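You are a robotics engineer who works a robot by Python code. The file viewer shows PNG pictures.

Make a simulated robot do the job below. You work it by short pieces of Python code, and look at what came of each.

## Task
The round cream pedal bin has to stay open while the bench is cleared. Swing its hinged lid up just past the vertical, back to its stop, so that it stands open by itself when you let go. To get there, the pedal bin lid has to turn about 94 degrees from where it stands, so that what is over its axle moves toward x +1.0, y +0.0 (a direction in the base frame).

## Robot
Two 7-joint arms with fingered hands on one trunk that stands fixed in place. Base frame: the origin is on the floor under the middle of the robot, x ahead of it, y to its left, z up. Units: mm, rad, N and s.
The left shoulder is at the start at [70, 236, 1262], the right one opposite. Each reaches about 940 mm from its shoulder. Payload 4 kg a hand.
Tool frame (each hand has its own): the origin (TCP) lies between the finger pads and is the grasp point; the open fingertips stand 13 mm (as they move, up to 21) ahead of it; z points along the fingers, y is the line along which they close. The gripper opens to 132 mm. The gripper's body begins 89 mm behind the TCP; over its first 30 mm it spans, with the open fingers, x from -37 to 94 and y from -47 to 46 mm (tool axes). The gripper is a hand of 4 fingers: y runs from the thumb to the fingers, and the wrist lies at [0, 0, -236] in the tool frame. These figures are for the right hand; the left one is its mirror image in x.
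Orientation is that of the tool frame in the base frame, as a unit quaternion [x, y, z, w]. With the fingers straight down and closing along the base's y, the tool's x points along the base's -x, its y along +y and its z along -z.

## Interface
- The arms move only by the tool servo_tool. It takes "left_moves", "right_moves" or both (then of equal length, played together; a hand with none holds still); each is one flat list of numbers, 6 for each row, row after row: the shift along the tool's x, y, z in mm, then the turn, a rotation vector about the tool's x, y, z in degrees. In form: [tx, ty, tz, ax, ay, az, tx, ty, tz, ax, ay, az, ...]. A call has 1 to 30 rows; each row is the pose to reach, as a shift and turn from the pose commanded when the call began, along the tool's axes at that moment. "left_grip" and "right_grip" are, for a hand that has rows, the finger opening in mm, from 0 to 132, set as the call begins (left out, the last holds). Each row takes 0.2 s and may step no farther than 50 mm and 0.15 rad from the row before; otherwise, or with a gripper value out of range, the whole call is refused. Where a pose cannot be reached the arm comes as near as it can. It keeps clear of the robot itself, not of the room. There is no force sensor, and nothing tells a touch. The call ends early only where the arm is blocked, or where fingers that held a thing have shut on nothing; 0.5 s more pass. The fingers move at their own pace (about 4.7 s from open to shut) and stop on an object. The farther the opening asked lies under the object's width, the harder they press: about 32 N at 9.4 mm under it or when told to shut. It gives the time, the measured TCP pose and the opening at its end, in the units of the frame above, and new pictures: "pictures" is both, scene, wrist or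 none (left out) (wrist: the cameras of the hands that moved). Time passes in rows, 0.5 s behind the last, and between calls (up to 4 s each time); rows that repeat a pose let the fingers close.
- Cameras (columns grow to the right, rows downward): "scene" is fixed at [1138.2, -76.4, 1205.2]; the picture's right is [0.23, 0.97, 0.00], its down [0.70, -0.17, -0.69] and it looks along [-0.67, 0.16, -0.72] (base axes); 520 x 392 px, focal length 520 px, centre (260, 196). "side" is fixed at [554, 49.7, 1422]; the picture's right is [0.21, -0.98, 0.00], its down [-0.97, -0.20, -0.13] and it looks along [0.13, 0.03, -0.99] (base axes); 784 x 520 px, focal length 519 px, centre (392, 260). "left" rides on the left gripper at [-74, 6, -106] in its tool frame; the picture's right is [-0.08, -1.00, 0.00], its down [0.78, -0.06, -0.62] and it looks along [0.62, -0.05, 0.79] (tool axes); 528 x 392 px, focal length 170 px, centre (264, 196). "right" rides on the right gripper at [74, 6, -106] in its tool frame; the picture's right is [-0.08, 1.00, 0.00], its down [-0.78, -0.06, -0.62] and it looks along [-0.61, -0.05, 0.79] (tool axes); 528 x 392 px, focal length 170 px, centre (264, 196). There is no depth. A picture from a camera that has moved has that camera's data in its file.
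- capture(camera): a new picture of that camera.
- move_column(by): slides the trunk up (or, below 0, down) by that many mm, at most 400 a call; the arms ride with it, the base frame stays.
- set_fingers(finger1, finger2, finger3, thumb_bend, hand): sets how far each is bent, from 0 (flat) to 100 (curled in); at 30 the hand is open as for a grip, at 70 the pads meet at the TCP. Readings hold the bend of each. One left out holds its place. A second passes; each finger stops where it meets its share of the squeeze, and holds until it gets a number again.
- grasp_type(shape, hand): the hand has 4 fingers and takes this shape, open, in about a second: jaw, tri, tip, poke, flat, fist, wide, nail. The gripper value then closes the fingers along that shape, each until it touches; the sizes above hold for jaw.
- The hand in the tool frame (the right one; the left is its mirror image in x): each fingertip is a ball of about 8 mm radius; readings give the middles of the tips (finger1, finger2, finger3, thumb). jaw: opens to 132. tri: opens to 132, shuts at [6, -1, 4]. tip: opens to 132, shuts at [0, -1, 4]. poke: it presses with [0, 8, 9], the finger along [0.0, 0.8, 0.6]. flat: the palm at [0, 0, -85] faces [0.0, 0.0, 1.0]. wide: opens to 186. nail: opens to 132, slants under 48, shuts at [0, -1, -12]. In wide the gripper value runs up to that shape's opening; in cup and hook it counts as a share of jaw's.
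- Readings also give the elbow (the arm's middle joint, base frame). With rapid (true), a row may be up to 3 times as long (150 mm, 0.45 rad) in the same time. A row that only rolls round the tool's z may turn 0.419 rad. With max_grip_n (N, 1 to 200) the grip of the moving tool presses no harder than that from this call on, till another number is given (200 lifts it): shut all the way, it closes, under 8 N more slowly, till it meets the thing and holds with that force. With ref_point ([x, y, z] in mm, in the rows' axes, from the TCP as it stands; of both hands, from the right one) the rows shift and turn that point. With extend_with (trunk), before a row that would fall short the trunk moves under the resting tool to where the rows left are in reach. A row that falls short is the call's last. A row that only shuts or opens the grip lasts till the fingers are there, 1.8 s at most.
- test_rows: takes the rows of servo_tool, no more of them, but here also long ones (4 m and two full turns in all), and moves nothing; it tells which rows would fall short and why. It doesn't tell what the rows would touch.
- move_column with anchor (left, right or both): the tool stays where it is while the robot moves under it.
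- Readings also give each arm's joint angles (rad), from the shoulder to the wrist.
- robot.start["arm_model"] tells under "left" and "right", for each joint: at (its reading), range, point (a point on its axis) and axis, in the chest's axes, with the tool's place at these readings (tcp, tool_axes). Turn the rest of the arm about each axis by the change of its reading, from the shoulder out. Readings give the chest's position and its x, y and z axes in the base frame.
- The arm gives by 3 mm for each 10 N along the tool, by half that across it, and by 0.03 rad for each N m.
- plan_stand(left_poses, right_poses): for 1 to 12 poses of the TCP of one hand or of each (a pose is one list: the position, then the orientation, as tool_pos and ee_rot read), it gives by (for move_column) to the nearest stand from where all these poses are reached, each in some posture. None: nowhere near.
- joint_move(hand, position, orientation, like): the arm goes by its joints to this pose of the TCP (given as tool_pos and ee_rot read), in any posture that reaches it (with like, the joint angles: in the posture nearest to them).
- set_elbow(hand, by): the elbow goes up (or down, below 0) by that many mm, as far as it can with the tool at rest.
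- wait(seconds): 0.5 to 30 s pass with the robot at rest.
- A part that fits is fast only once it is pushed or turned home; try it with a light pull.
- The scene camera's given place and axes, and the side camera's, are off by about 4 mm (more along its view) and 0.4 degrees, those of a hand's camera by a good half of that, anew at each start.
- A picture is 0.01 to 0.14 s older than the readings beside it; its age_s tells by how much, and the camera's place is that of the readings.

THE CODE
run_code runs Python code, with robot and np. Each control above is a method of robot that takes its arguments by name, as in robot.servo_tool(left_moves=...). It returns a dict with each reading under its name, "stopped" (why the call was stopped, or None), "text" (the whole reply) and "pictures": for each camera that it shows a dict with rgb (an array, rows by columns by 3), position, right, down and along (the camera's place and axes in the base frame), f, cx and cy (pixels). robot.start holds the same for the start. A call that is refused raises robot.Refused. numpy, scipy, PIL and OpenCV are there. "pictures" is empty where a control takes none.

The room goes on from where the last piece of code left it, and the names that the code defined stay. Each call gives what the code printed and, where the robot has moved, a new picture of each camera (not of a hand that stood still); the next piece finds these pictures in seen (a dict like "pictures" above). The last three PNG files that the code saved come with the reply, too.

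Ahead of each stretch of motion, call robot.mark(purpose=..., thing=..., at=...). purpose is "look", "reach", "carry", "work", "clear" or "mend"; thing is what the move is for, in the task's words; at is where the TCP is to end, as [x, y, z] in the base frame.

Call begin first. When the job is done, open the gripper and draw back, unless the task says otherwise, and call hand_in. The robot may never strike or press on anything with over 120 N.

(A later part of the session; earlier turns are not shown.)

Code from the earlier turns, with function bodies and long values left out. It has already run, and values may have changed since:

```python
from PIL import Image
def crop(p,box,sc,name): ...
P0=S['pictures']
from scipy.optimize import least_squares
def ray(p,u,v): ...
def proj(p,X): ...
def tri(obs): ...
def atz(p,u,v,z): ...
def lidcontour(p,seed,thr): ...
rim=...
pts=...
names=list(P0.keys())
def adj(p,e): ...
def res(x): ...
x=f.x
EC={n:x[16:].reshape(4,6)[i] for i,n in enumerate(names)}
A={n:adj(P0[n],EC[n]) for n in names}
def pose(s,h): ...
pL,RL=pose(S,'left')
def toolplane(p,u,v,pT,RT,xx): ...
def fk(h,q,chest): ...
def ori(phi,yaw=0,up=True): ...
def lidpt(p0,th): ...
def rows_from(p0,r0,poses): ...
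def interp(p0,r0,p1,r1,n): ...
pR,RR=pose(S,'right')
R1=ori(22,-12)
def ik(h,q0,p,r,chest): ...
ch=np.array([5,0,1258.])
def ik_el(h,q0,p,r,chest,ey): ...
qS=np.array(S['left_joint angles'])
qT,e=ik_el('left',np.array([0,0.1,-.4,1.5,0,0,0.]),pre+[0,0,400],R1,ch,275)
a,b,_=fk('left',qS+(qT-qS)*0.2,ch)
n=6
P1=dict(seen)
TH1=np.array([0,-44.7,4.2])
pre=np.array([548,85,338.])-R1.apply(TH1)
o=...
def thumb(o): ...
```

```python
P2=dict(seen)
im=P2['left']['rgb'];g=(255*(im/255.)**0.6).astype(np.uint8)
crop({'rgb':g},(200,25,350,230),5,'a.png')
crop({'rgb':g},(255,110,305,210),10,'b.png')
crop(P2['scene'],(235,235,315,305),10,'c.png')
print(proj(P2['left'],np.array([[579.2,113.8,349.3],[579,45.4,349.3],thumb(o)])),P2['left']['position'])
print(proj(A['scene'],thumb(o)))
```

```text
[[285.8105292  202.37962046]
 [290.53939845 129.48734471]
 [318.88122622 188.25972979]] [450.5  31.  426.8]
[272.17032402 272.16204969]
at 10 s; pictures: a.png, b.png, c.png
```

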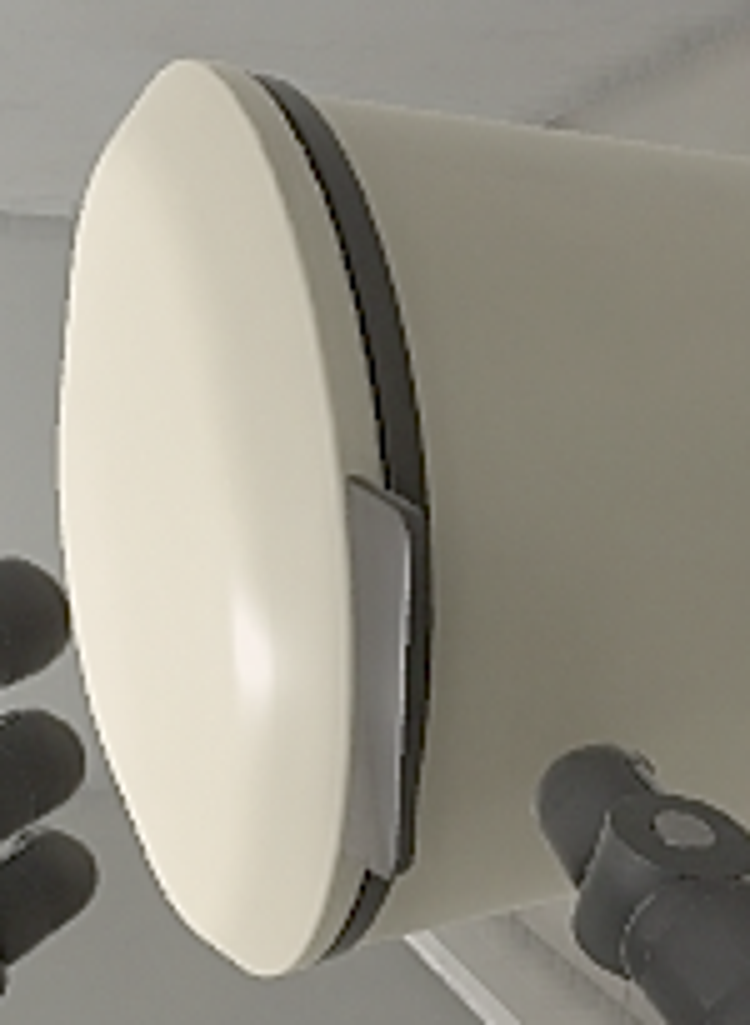

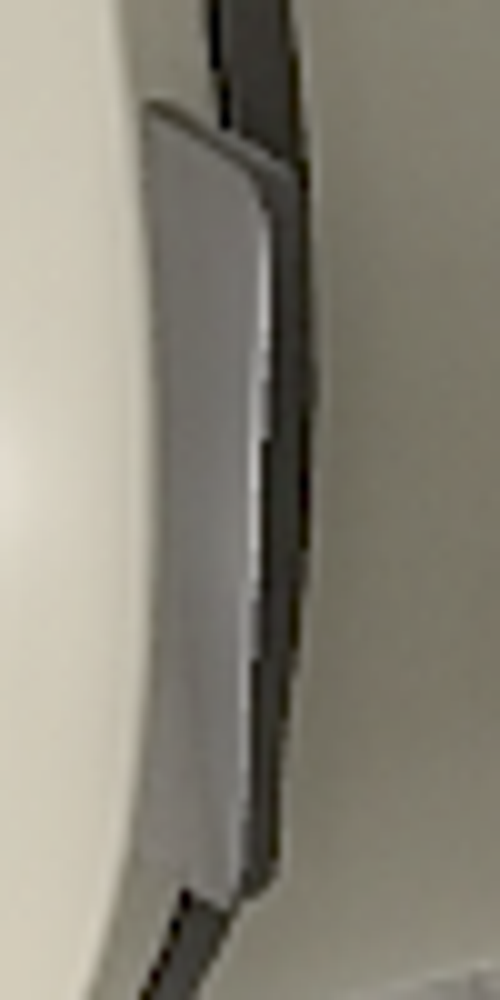

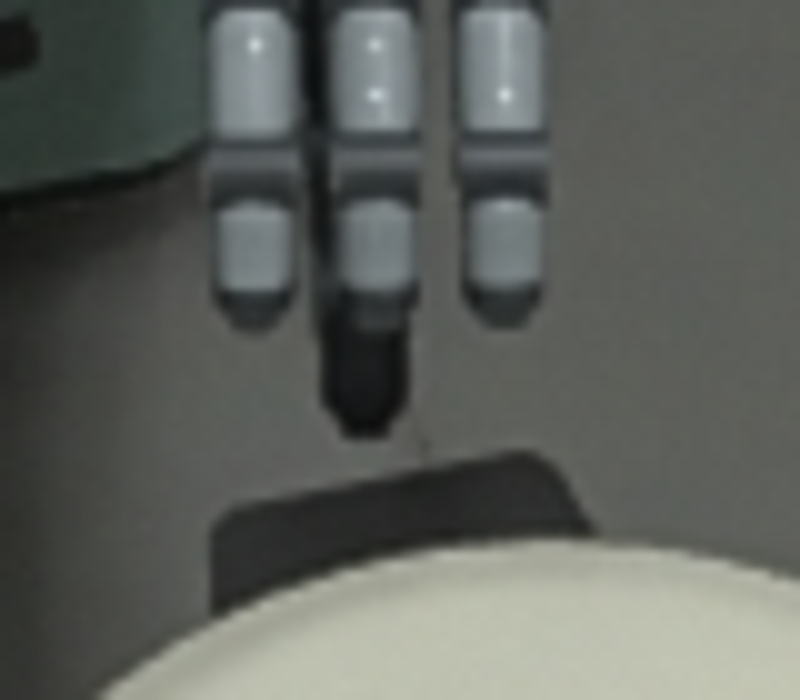

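```python
views=[('scene',P0['scene']),('right',P0['right']),('left',P0['left']),('side',P0['side']),('left',P1['left']),('left',P2['left'])]
rims=[rim['scene'],rim['right'],rim['left'],rim['side'],
 np.array([(420,80),(540,103),(610,170),(645,290),(620,410),(550,528),(420,615),(270,655),(100,560)])/5+[340,50],
 np.array([(185,59),(262,130),(310,280),(345,470),(352,640),(338,840),(268,976)])/5+[200,25]]
tp=[{k:pts[k][n] for k in pts if n in pts[k]} for n in('scene','right','left','side')]
tp+=[{'tabL':(340+637/5,50+535/5),'tabR':(340+743/5,50+332/5)},{'tabL':(255+23.7,110+91.8),'tabR':(255+27.2,110+18.5)}]
thX=thumb(o)
def res(x):
    cx,cy,cz,r=x[:4];X=x[4:16].reshape(4,3);E=x[16:].reshape(4,6);out=[]
    for i,n in enumerate(names):
        s=1 if n in('side','scene') else .6
        out+=list(E[i,:3]/(3*s))+list(E[i,3:]/(np.radians(.3)*s))
    for (n,p),rm,t_ in zip(views,rims,tp):
        p=adj(p,E[names.index(n)])
        th=np.linspace(0,2*np.pi,2000);C=proj(p,np.stack([cx+r*np.cos(th),cy+r*np.sin(th),0*th+cz],1))
        for u in rm:
            j=np.argmin(((C[:-1]-u)**2).sum(1));t=C[j+1]-C[j];t/=np.linalg.norm(t);d=u-C[j];out.append((d[0]*t[1]-d[1]*t[0])/.5)
        for j,k in enumerate(pts):
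            if k in t_: out+=list((proj(p,X[j])-t_[k])/.5)
    out+=list((proj(adj(P2['left'],E[2]),thX)-[200+598/5,25+803/5])/1.)
    out+=list((proj(adj(P2['scene'],E[0]),thX)-[271.6,274.5])/1.)
    return np.array(out)
f=least_squares(res,x,x_scale=np.r_[np.ones(16),np.tile([1,1,1,.001,.001,.001],4)]);x=f.x
print(x[:4],x[4:16].reshape(4,3),f.cost);print(x[16:].reshape(4,6).round(4))
print(np.sqrt(np.diag(np.linalg.inv(f.jac.T@f.jac)))[:16].round(1))
EC={n:x[16:].reshape(4,6)[i] for i,n in enumerate(names)}
A={n:adj(P0[n],EC[n]) for n in names}
L2=adj(P2['left'],EC['left'])
def oncyl(p,u,v,r):
    o_,d=ray(p,u,v);oo=o_[:2]-x[:2];a=d[:2]@d[:2];b=oo@d[:2];c=oo@oo-r*r;return (o_+d*(-b-np.sqrt(b*b-a*c))/a).round(1)
for u in(335,378,418):print(oncyl(L2,200+u/5,25+410/5,x[3]))
for u in(280.8,284.3):
    o_,d=ray(L2,u,175);print('tab edge',o_+d*(x[4]-o_[0])/d[0])
for z in(340,350,360):print('hinge',atz(A['side'],320+438/6,170+88/6,z),atz(A['side'],320+630/6,170+126/6,z))
p,r=pose(o,'left')
for u,v in[(379,229),(337,190.5)]:
    t=toolplane(L2,u,v,p,r,-10);print('thumb joints',t,p+r.apply(t*[0,1,1]))
```

```text
[724.50162818  80.65112489 357.81075748 125.13656049] [[579.39536461 113.72468232 357.41993935]
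 [580.02161922  46.00272007 357.27379758]
 [549.9435917  128.17841241  45.89302874]
 [549.40417115  33.43032356  46.58437509]] 38.48487086497374
[[-3.1795e+00  7.5780e-01 -3.1215e+00  3.1000e-03 -2.0000e-04  4.1000e-03]
 [ 2.2088e+00 -2.0970e-01  3.5050e-01  1.0000e-04 -3.6000e-03 -1.1000e-03]
 [-1.0669e+00  1.1906e+00  1.2824e+00 -4.2000e-03 -6.0000e-04  4.7000e-03]
 [ 5.2880e-01  2.8301e+00  3.7806e+00  4.2000e-03  9.0000e-04 -3.4000e-03]]
[1.1 0.9 1.  0.3 1.1 0.9 1.1 1.1 0.8 1.1 1.6 1.5 6.1 1.6 1.5 6.1]
[609.9  30.3 357.8]
[610.   30.3 349. ]
[610.   30.2 340.6]
tab edge [579.39536461  85.92428359 356.68937267]
tab edge [579.39536461  86.43489555 353.00491633]
hinge [853.68872624 116.74363557 340.        ] [853.79575388  46.6062415  340.        ]
hinge [850.93347435 116.15223131 350.        ] [851.03951627  46.6608001  350.        ]
hinge [848.17822246 115.56082705 360.        ] [848.28327866  46.71535871 360.        ]
thumb joints [-10.  -60.5 -48.2] [494.37241468  98.35870627 343.8103041 ]
thumb joints [-10.  -49.1 -15. ] [528.65348397  91.10628219 341.7101532 ]
at 10 s; pictures: none, as the robot has not moved
```

```python
cmd=(pre.copy(),R1)
def go(poses,**kw):
    global cmd
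    o=robot.servo_tool(left_moves=rows_from(cmd[0],cmd[1],poses),**kw);cmd=poses[-1]
    print('stopped',o['stopped'],'tcp',o['left_tool_pos'],'want',cmd[0].round(1),'thumb',thumb(o),o['left_fingertips'][3],'elbow',o['left_elbow'])
    return o
tg=np.array([587,80,339.])-R1.apply(TH1)
robot.mark(purpose='reach',thing='pedal bin lid',at=[float(v) for v in tg])
o=go(interp(cmd[0],R1,tg,R1,4))
```

```text
stopped None tcp [598.0, 77.3, 382.4] want [599.6  77.3 382. ] thumb [585.1  80.  339.5] [0.0, -44.7, 4.2] elbow [93.1, 235.6, 655.2]
at 11 s; pictures: scene, left, side
```

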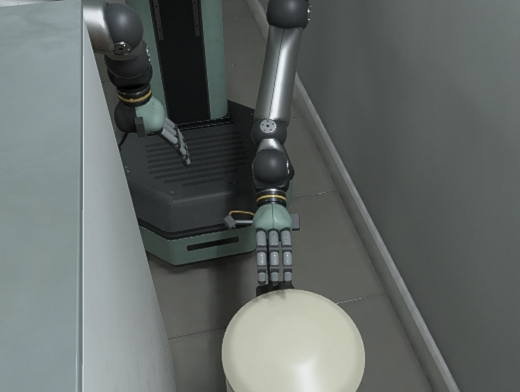

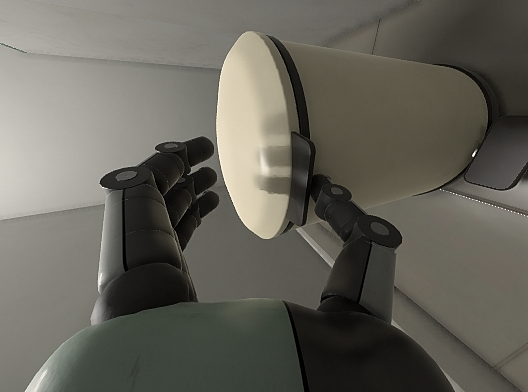

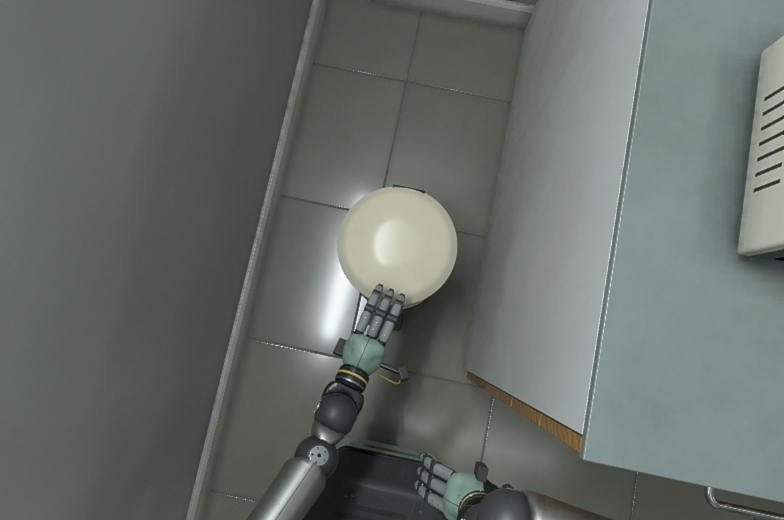

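```python
P3=dict(seen)
H=np.array([849,80,350.]);B0=np.array([588.5,80,343.5])
def arc(th): return (lidpt(B0,th)-R1.apply(TH1),R1)
ths=[0.5,2.5,5.5,9,13,17,21,25,29,33,37,41,45,49,52.5,55]
print(robot.test_rows(left_moves=rows_from(cmd[0],R1,[arc(t) for t in ths+[62,70,78,86,94]]))['text'])
robot.mark(purpose='work',thing='pedal bin lid',at=[float(v) for v in arc(93)[0]])
o=go([arc(t) for t in ths])
```

```text
every row is in reach
left fingertips at the last pose, as now bent (base frame): [[890.0, 50.0, 691.0], [894.0, 73.0, 691.0], [899.0, 95.0, 691.0], [861.0, 80.0, 610.0]]
stopped None tcp [706.0, 77.9, 602.8] want [706.8  77.3 602.7] thumb [693.   80.6 559.9] [0.0, -44.7, 4.2] elbow [152.7, 239.4, 665.5]
at 15 s; pictures: scene, left, side
```

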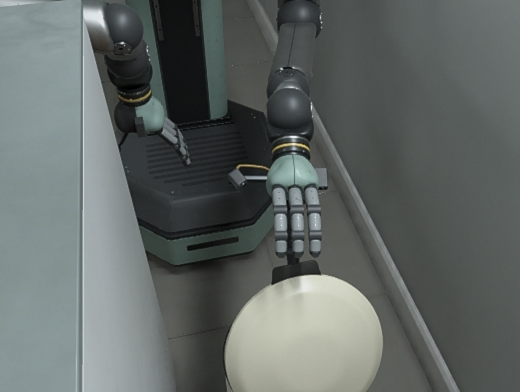

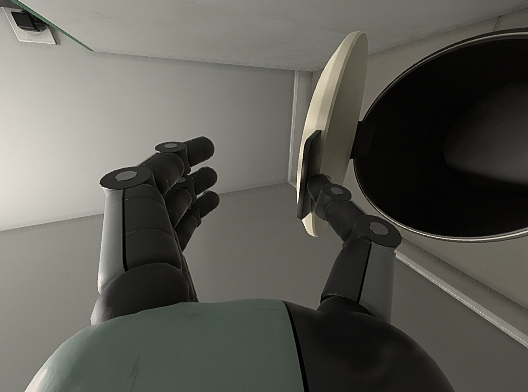

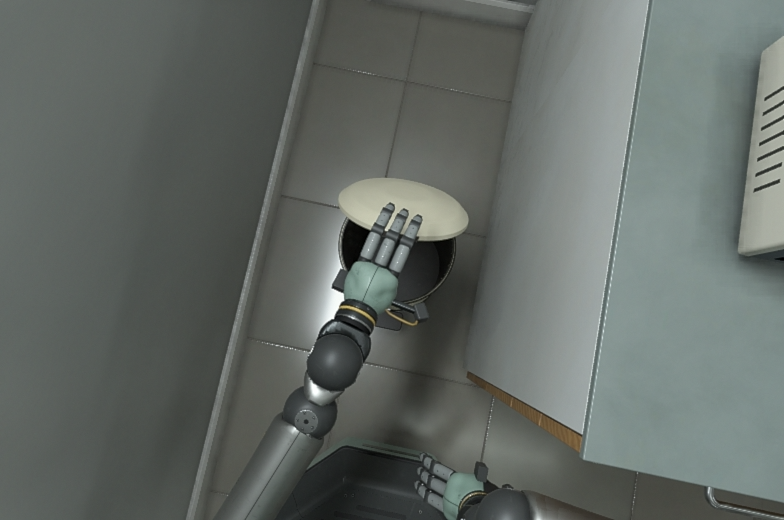

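```python
P4=dict(seen)
from PIL import ImageDraw
def overlay(P,n,th,box,s,name):
    p=adj(P[n],EC[n]);g=(255*(P[n]['rgb']/255.)**0.6).astype(np.uint8)
    im=Image.fromarray(g).crop(box);im=im.resize((im.width*s,im.height*s),Image.BICUBIC);d=ImageDraw.Draw(im)
    X=[x[4:7],x[7:10]]+[[x[0]+x[3]*np.cos(a),x[1]+x[3]*np.sin(a),x[2]] for a in np.radians(np.arange(0,360,15))]
    for q in X:
        u,v=(proj(p,lidpt(q,th))-box[:2])*s;d.ellipse([u-3,v-3,u+3,v+3],fill='red')
    for a in np.radians(np.arange(0,360,15)):
        u,v=(proj(p,[x[0]+x[3]*np.cos(a),x[1]+x[3]*np.sin(a),348])-box[:2])*s;d.ellipse([u-2,v-2,u+2,v+2],fill='cyan')
    im.save(name)
overlay(P4,'left',55,(280,20,450,250),5,'a.png')
overlay(P4,'scene',55,(210,240,400,392),5,'b.png')
overlay(P4,'side',55,(320,160,490,330),5,'c.png')
```

```text
at 15 s; pictures: a.png, b.png, c.png
```

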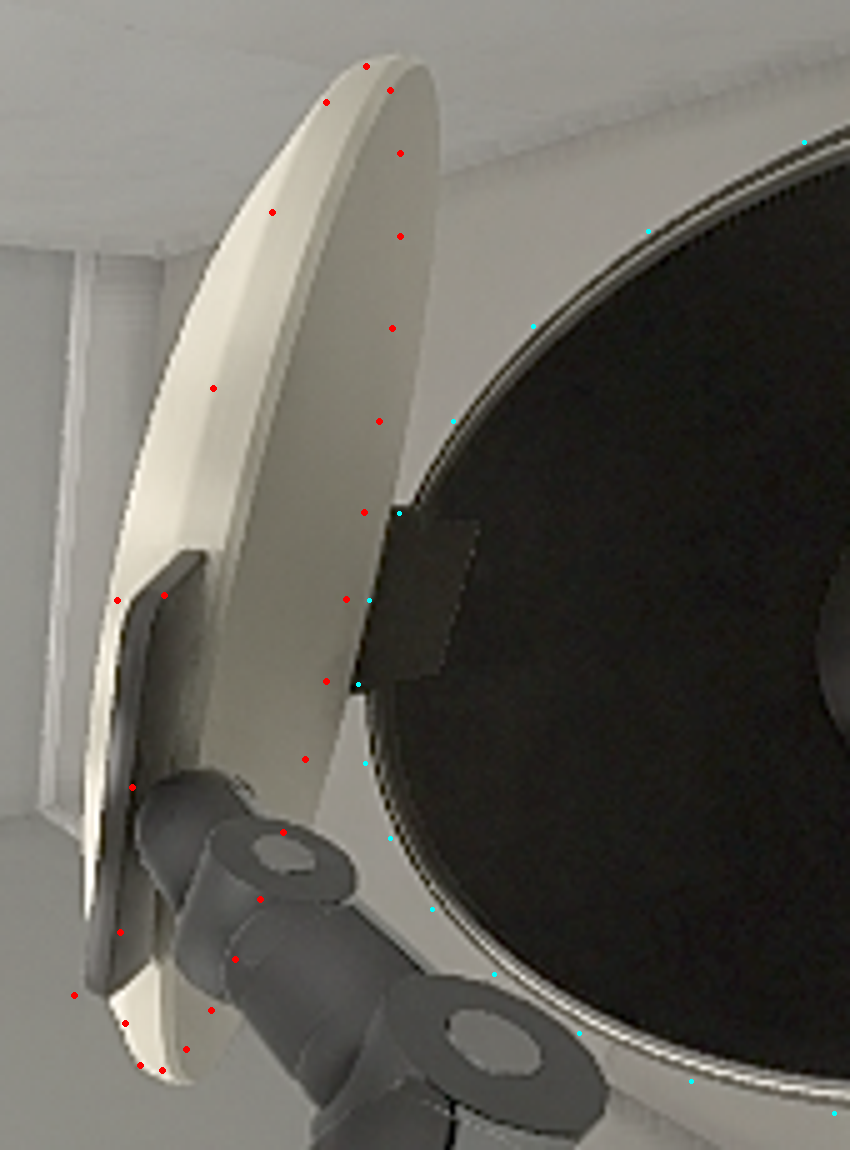

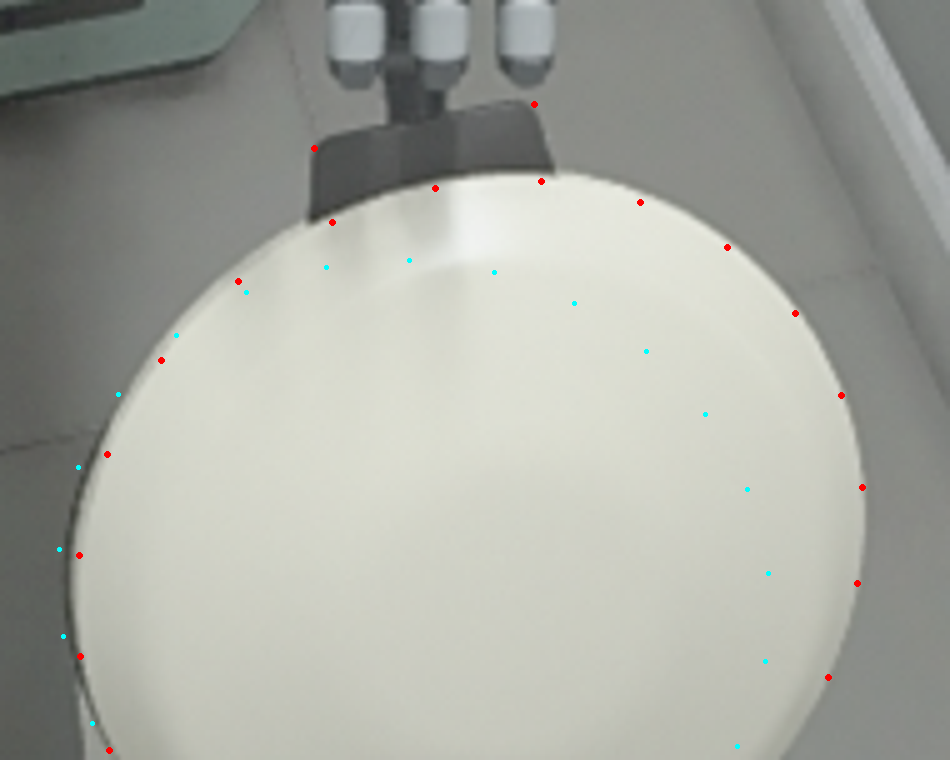

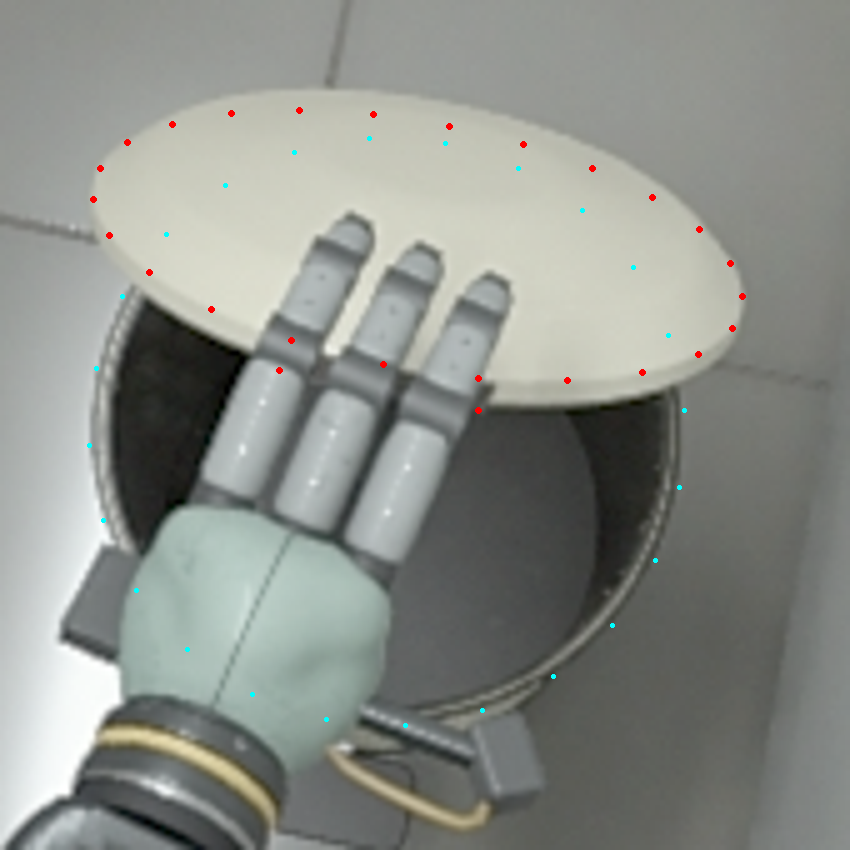

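```python
B0=np.array([589.3,80,343.5])
robot.mark(purpose='work',thing='pedal bin lid',at=[float(v) for v in arc(93.7)[0]])
o=go([arc(t) for t in [57,60.5,64.5,68.5,72.5,76.5,80,83,85.5,87.7,89.6,91.2,92.6,93.7]])
```

```text
stopped None tcp [873.3, 76.7, 652.1] want [871.8  77.3 652.6] thumb [859.3  78.9 610.1] [-0.7, -44.2, 2.9] elbow [306.0, 211.6, 747.6]
at 18 s; pictures: scene, left, side
```

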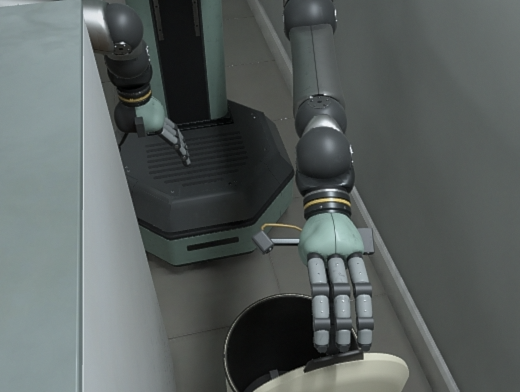

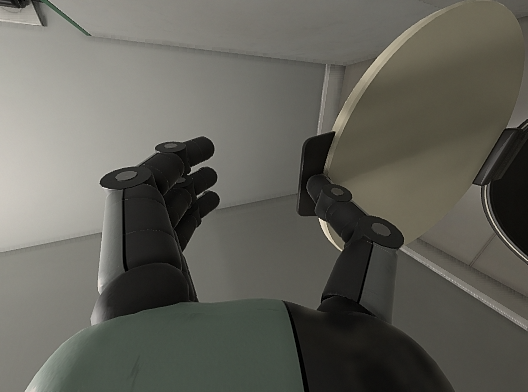

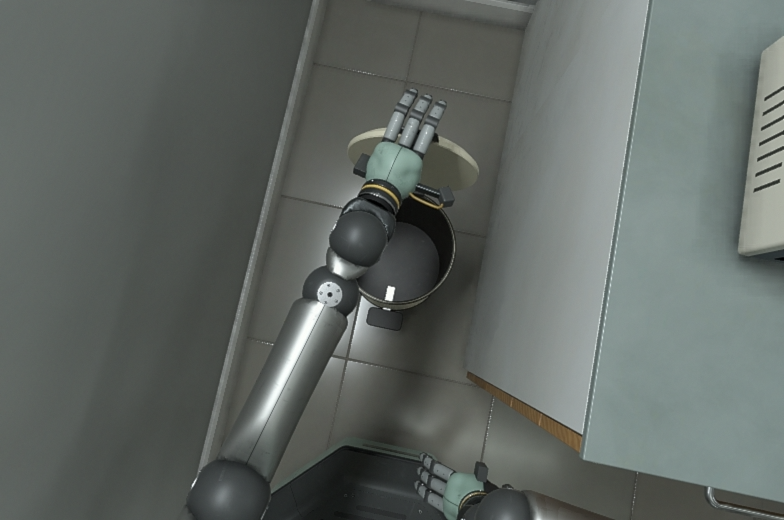

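```python
P5=dict(seen)
overlay(P5,'left',94,(280,0,528,270),4,'a.png')
overlay(P5,'scene',94,(210,280,420,392),5,'b.png')
overlay(P5,'side',94,(320,110,500,340),4,'c.png')
print(o['left_bend'],o['left_fingertips'])
```

```text
[49.0, 49.0, 49.0, 50.0] [[-23.2, 42.8, 5.4], [-0.3, 42.9, 5.4], [23.2, 43.3, 5.3], [-0.7, -44.2, 2.9]]
at 18 s; pictures: a.png, b.png, c.png
```

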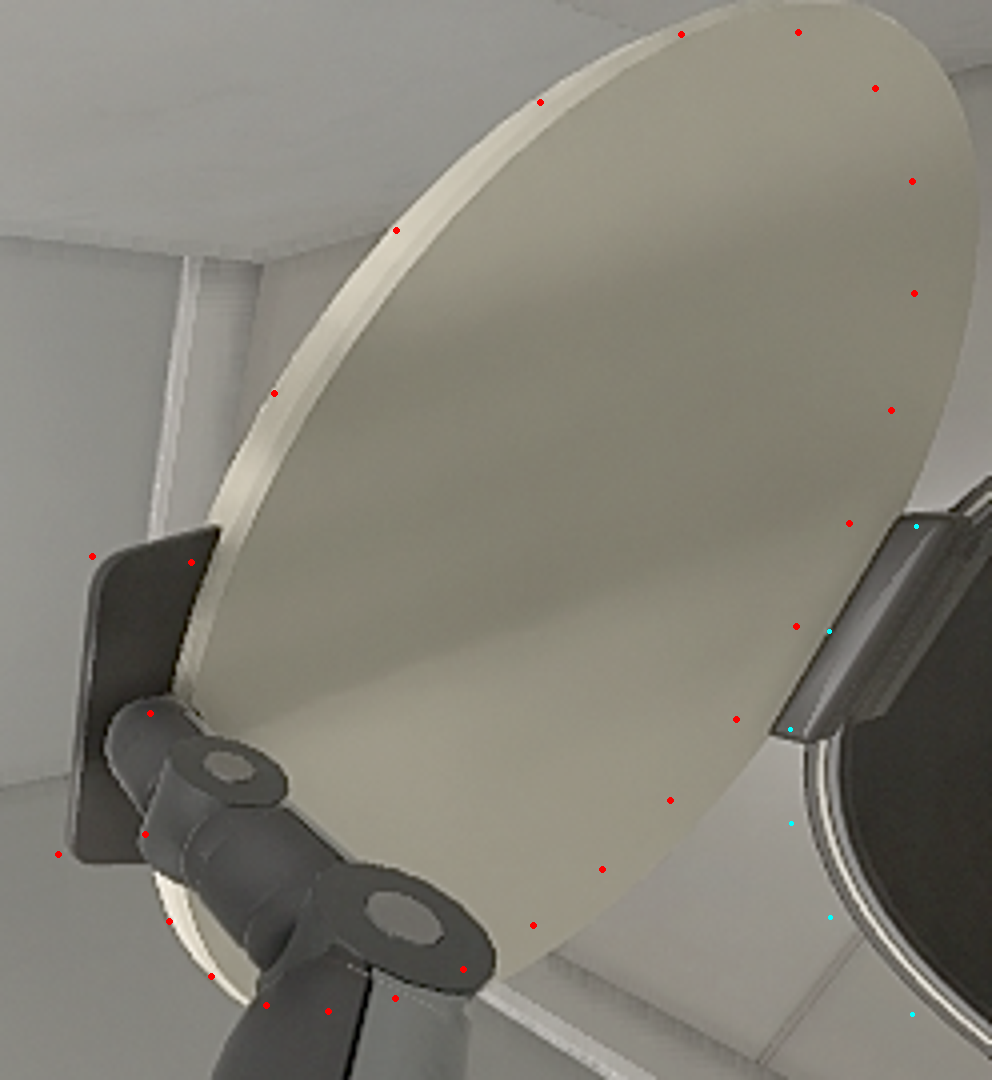

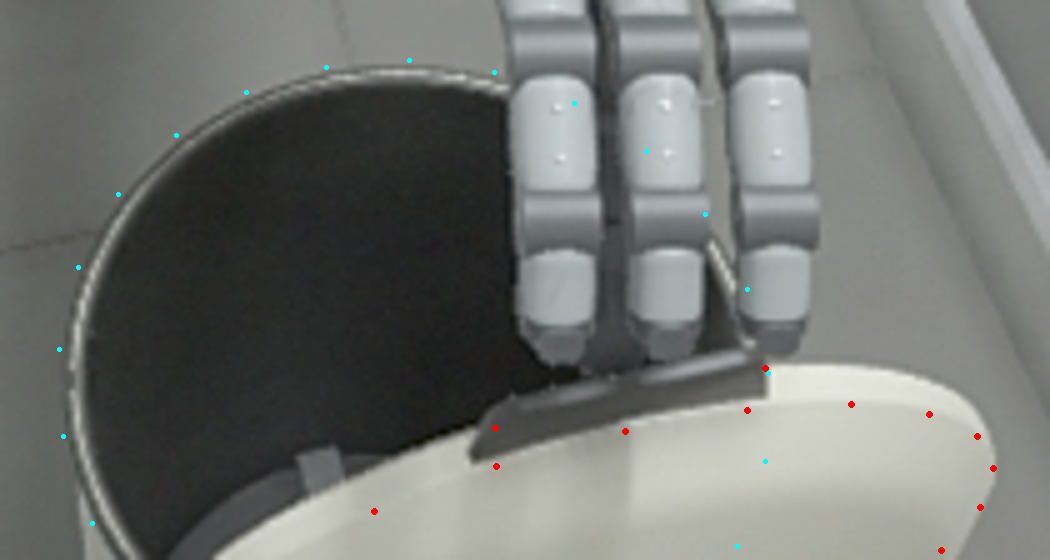

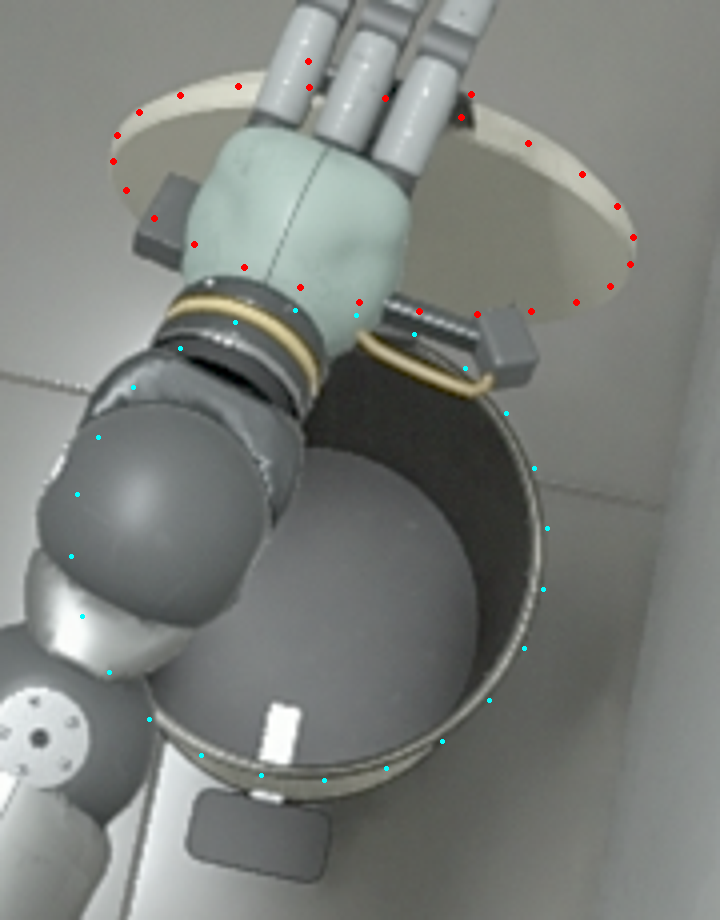

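```python
p0=cmd[0].copy();dv=np.array([-190,25,70.])
robot.mark(purpose='clear',thing='pedal bin lid',at=[float(v) for v in p0+dv])
o=go([(p0+dv*s,R1) for s in(0.05,0.14,0.26,0.4,0.54,0.68,0.8,0.9,0.97,1)],left_grip=132)
print(o['left_finger_gap'])
```

```text
stopped None tcp [683.1, 102.4, 723.0] want [681.8 102.3 722.6] thumb [657.4 107.6 651.9] [-0.3, -75.7, 2.9] elbow [156.6, 257.9, 663.2]
131.4
at 21 s; pictures: scene, left, side
```

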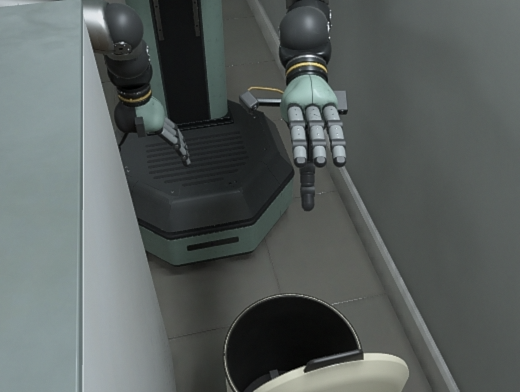

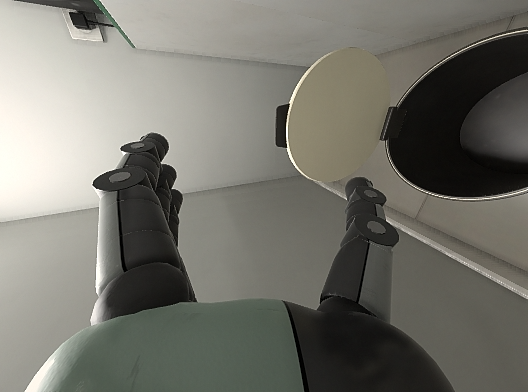

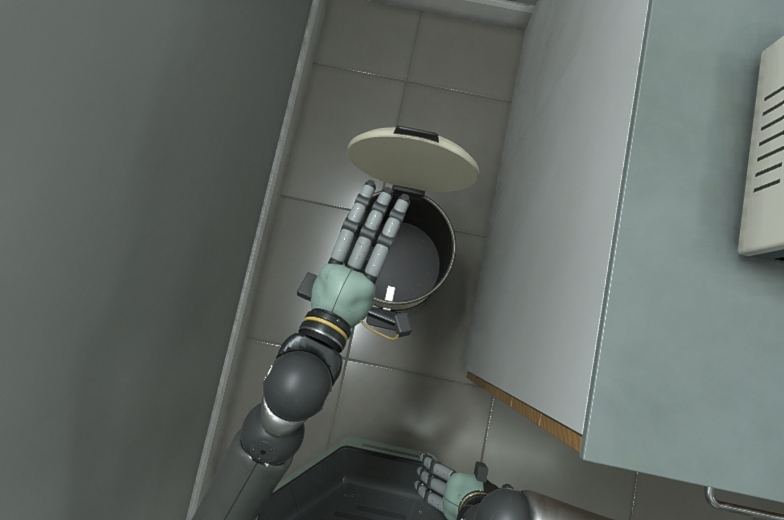

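```python
P6=dict(seen)
c=robot.capture(camera='side');P7=dict(P6);P7['side']=c['pictures']['side']
overlay(P7,'side',94,(335,110,495,210),6,'a.png')
overlay(P7,'left',94,(260,35,440,205),5,'b.png')
print(c.get('time_s'),np.abs(P7['side']['rgb'][120:195,345:485].astype(int)-P6['side']['rgb'][120:195,345:485]).mean(),np.abs(P7['side']['rgb'][135:180,445:485].astype(int)-P5['side']['rgb'][135:180,445:485]).mean())
```

```text
None 0.7932698412698412 10.830925925925927
at 21 s; pictures: a.png, b.png
```

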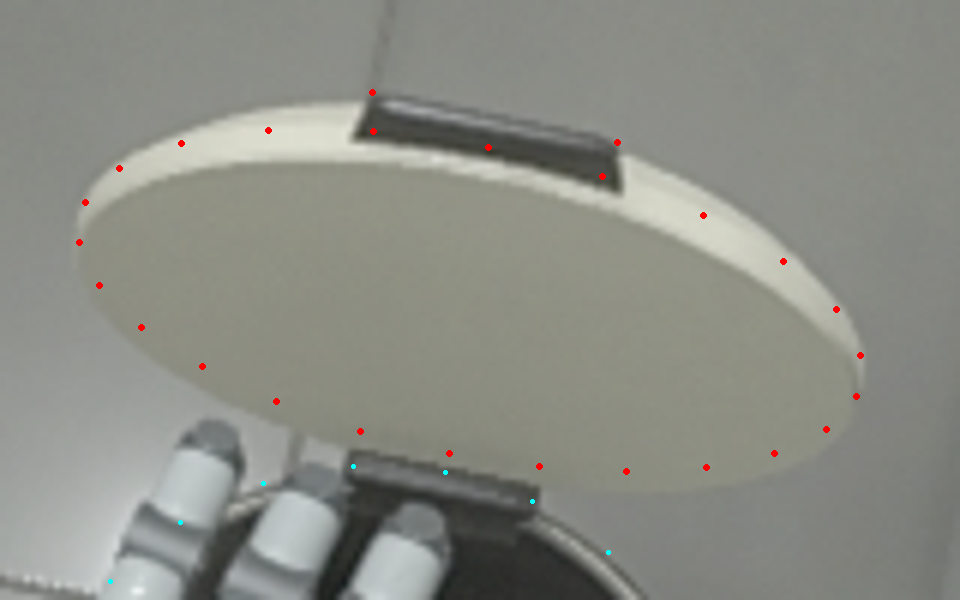

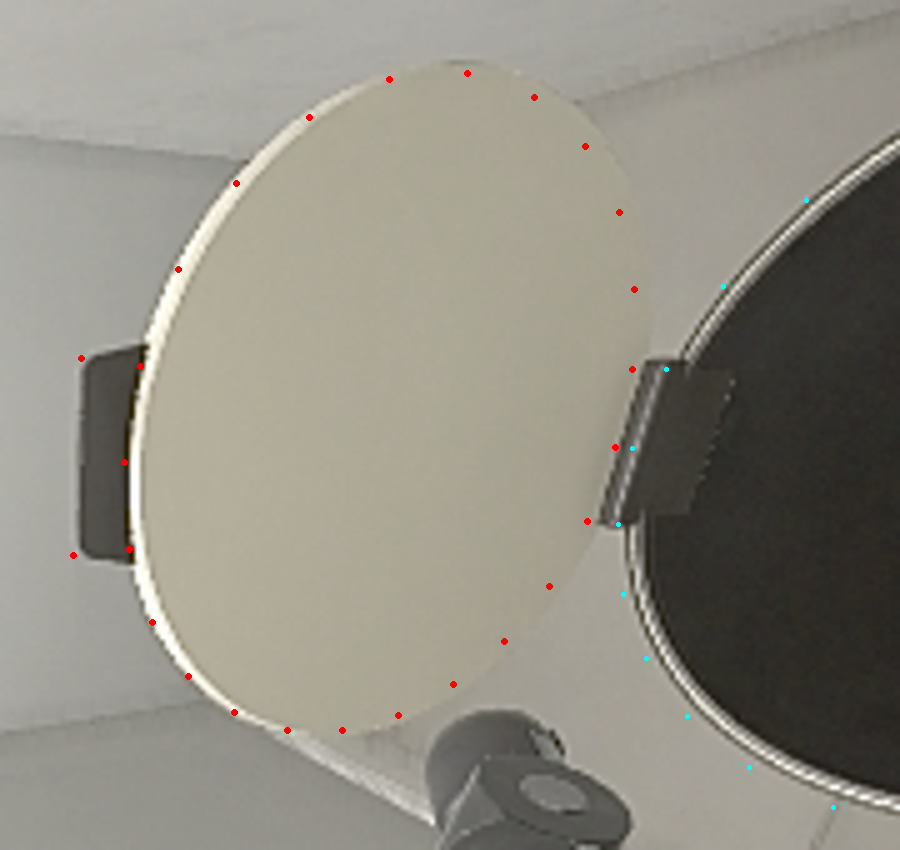

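Request:
hand_in()

```text
Handed in.
```

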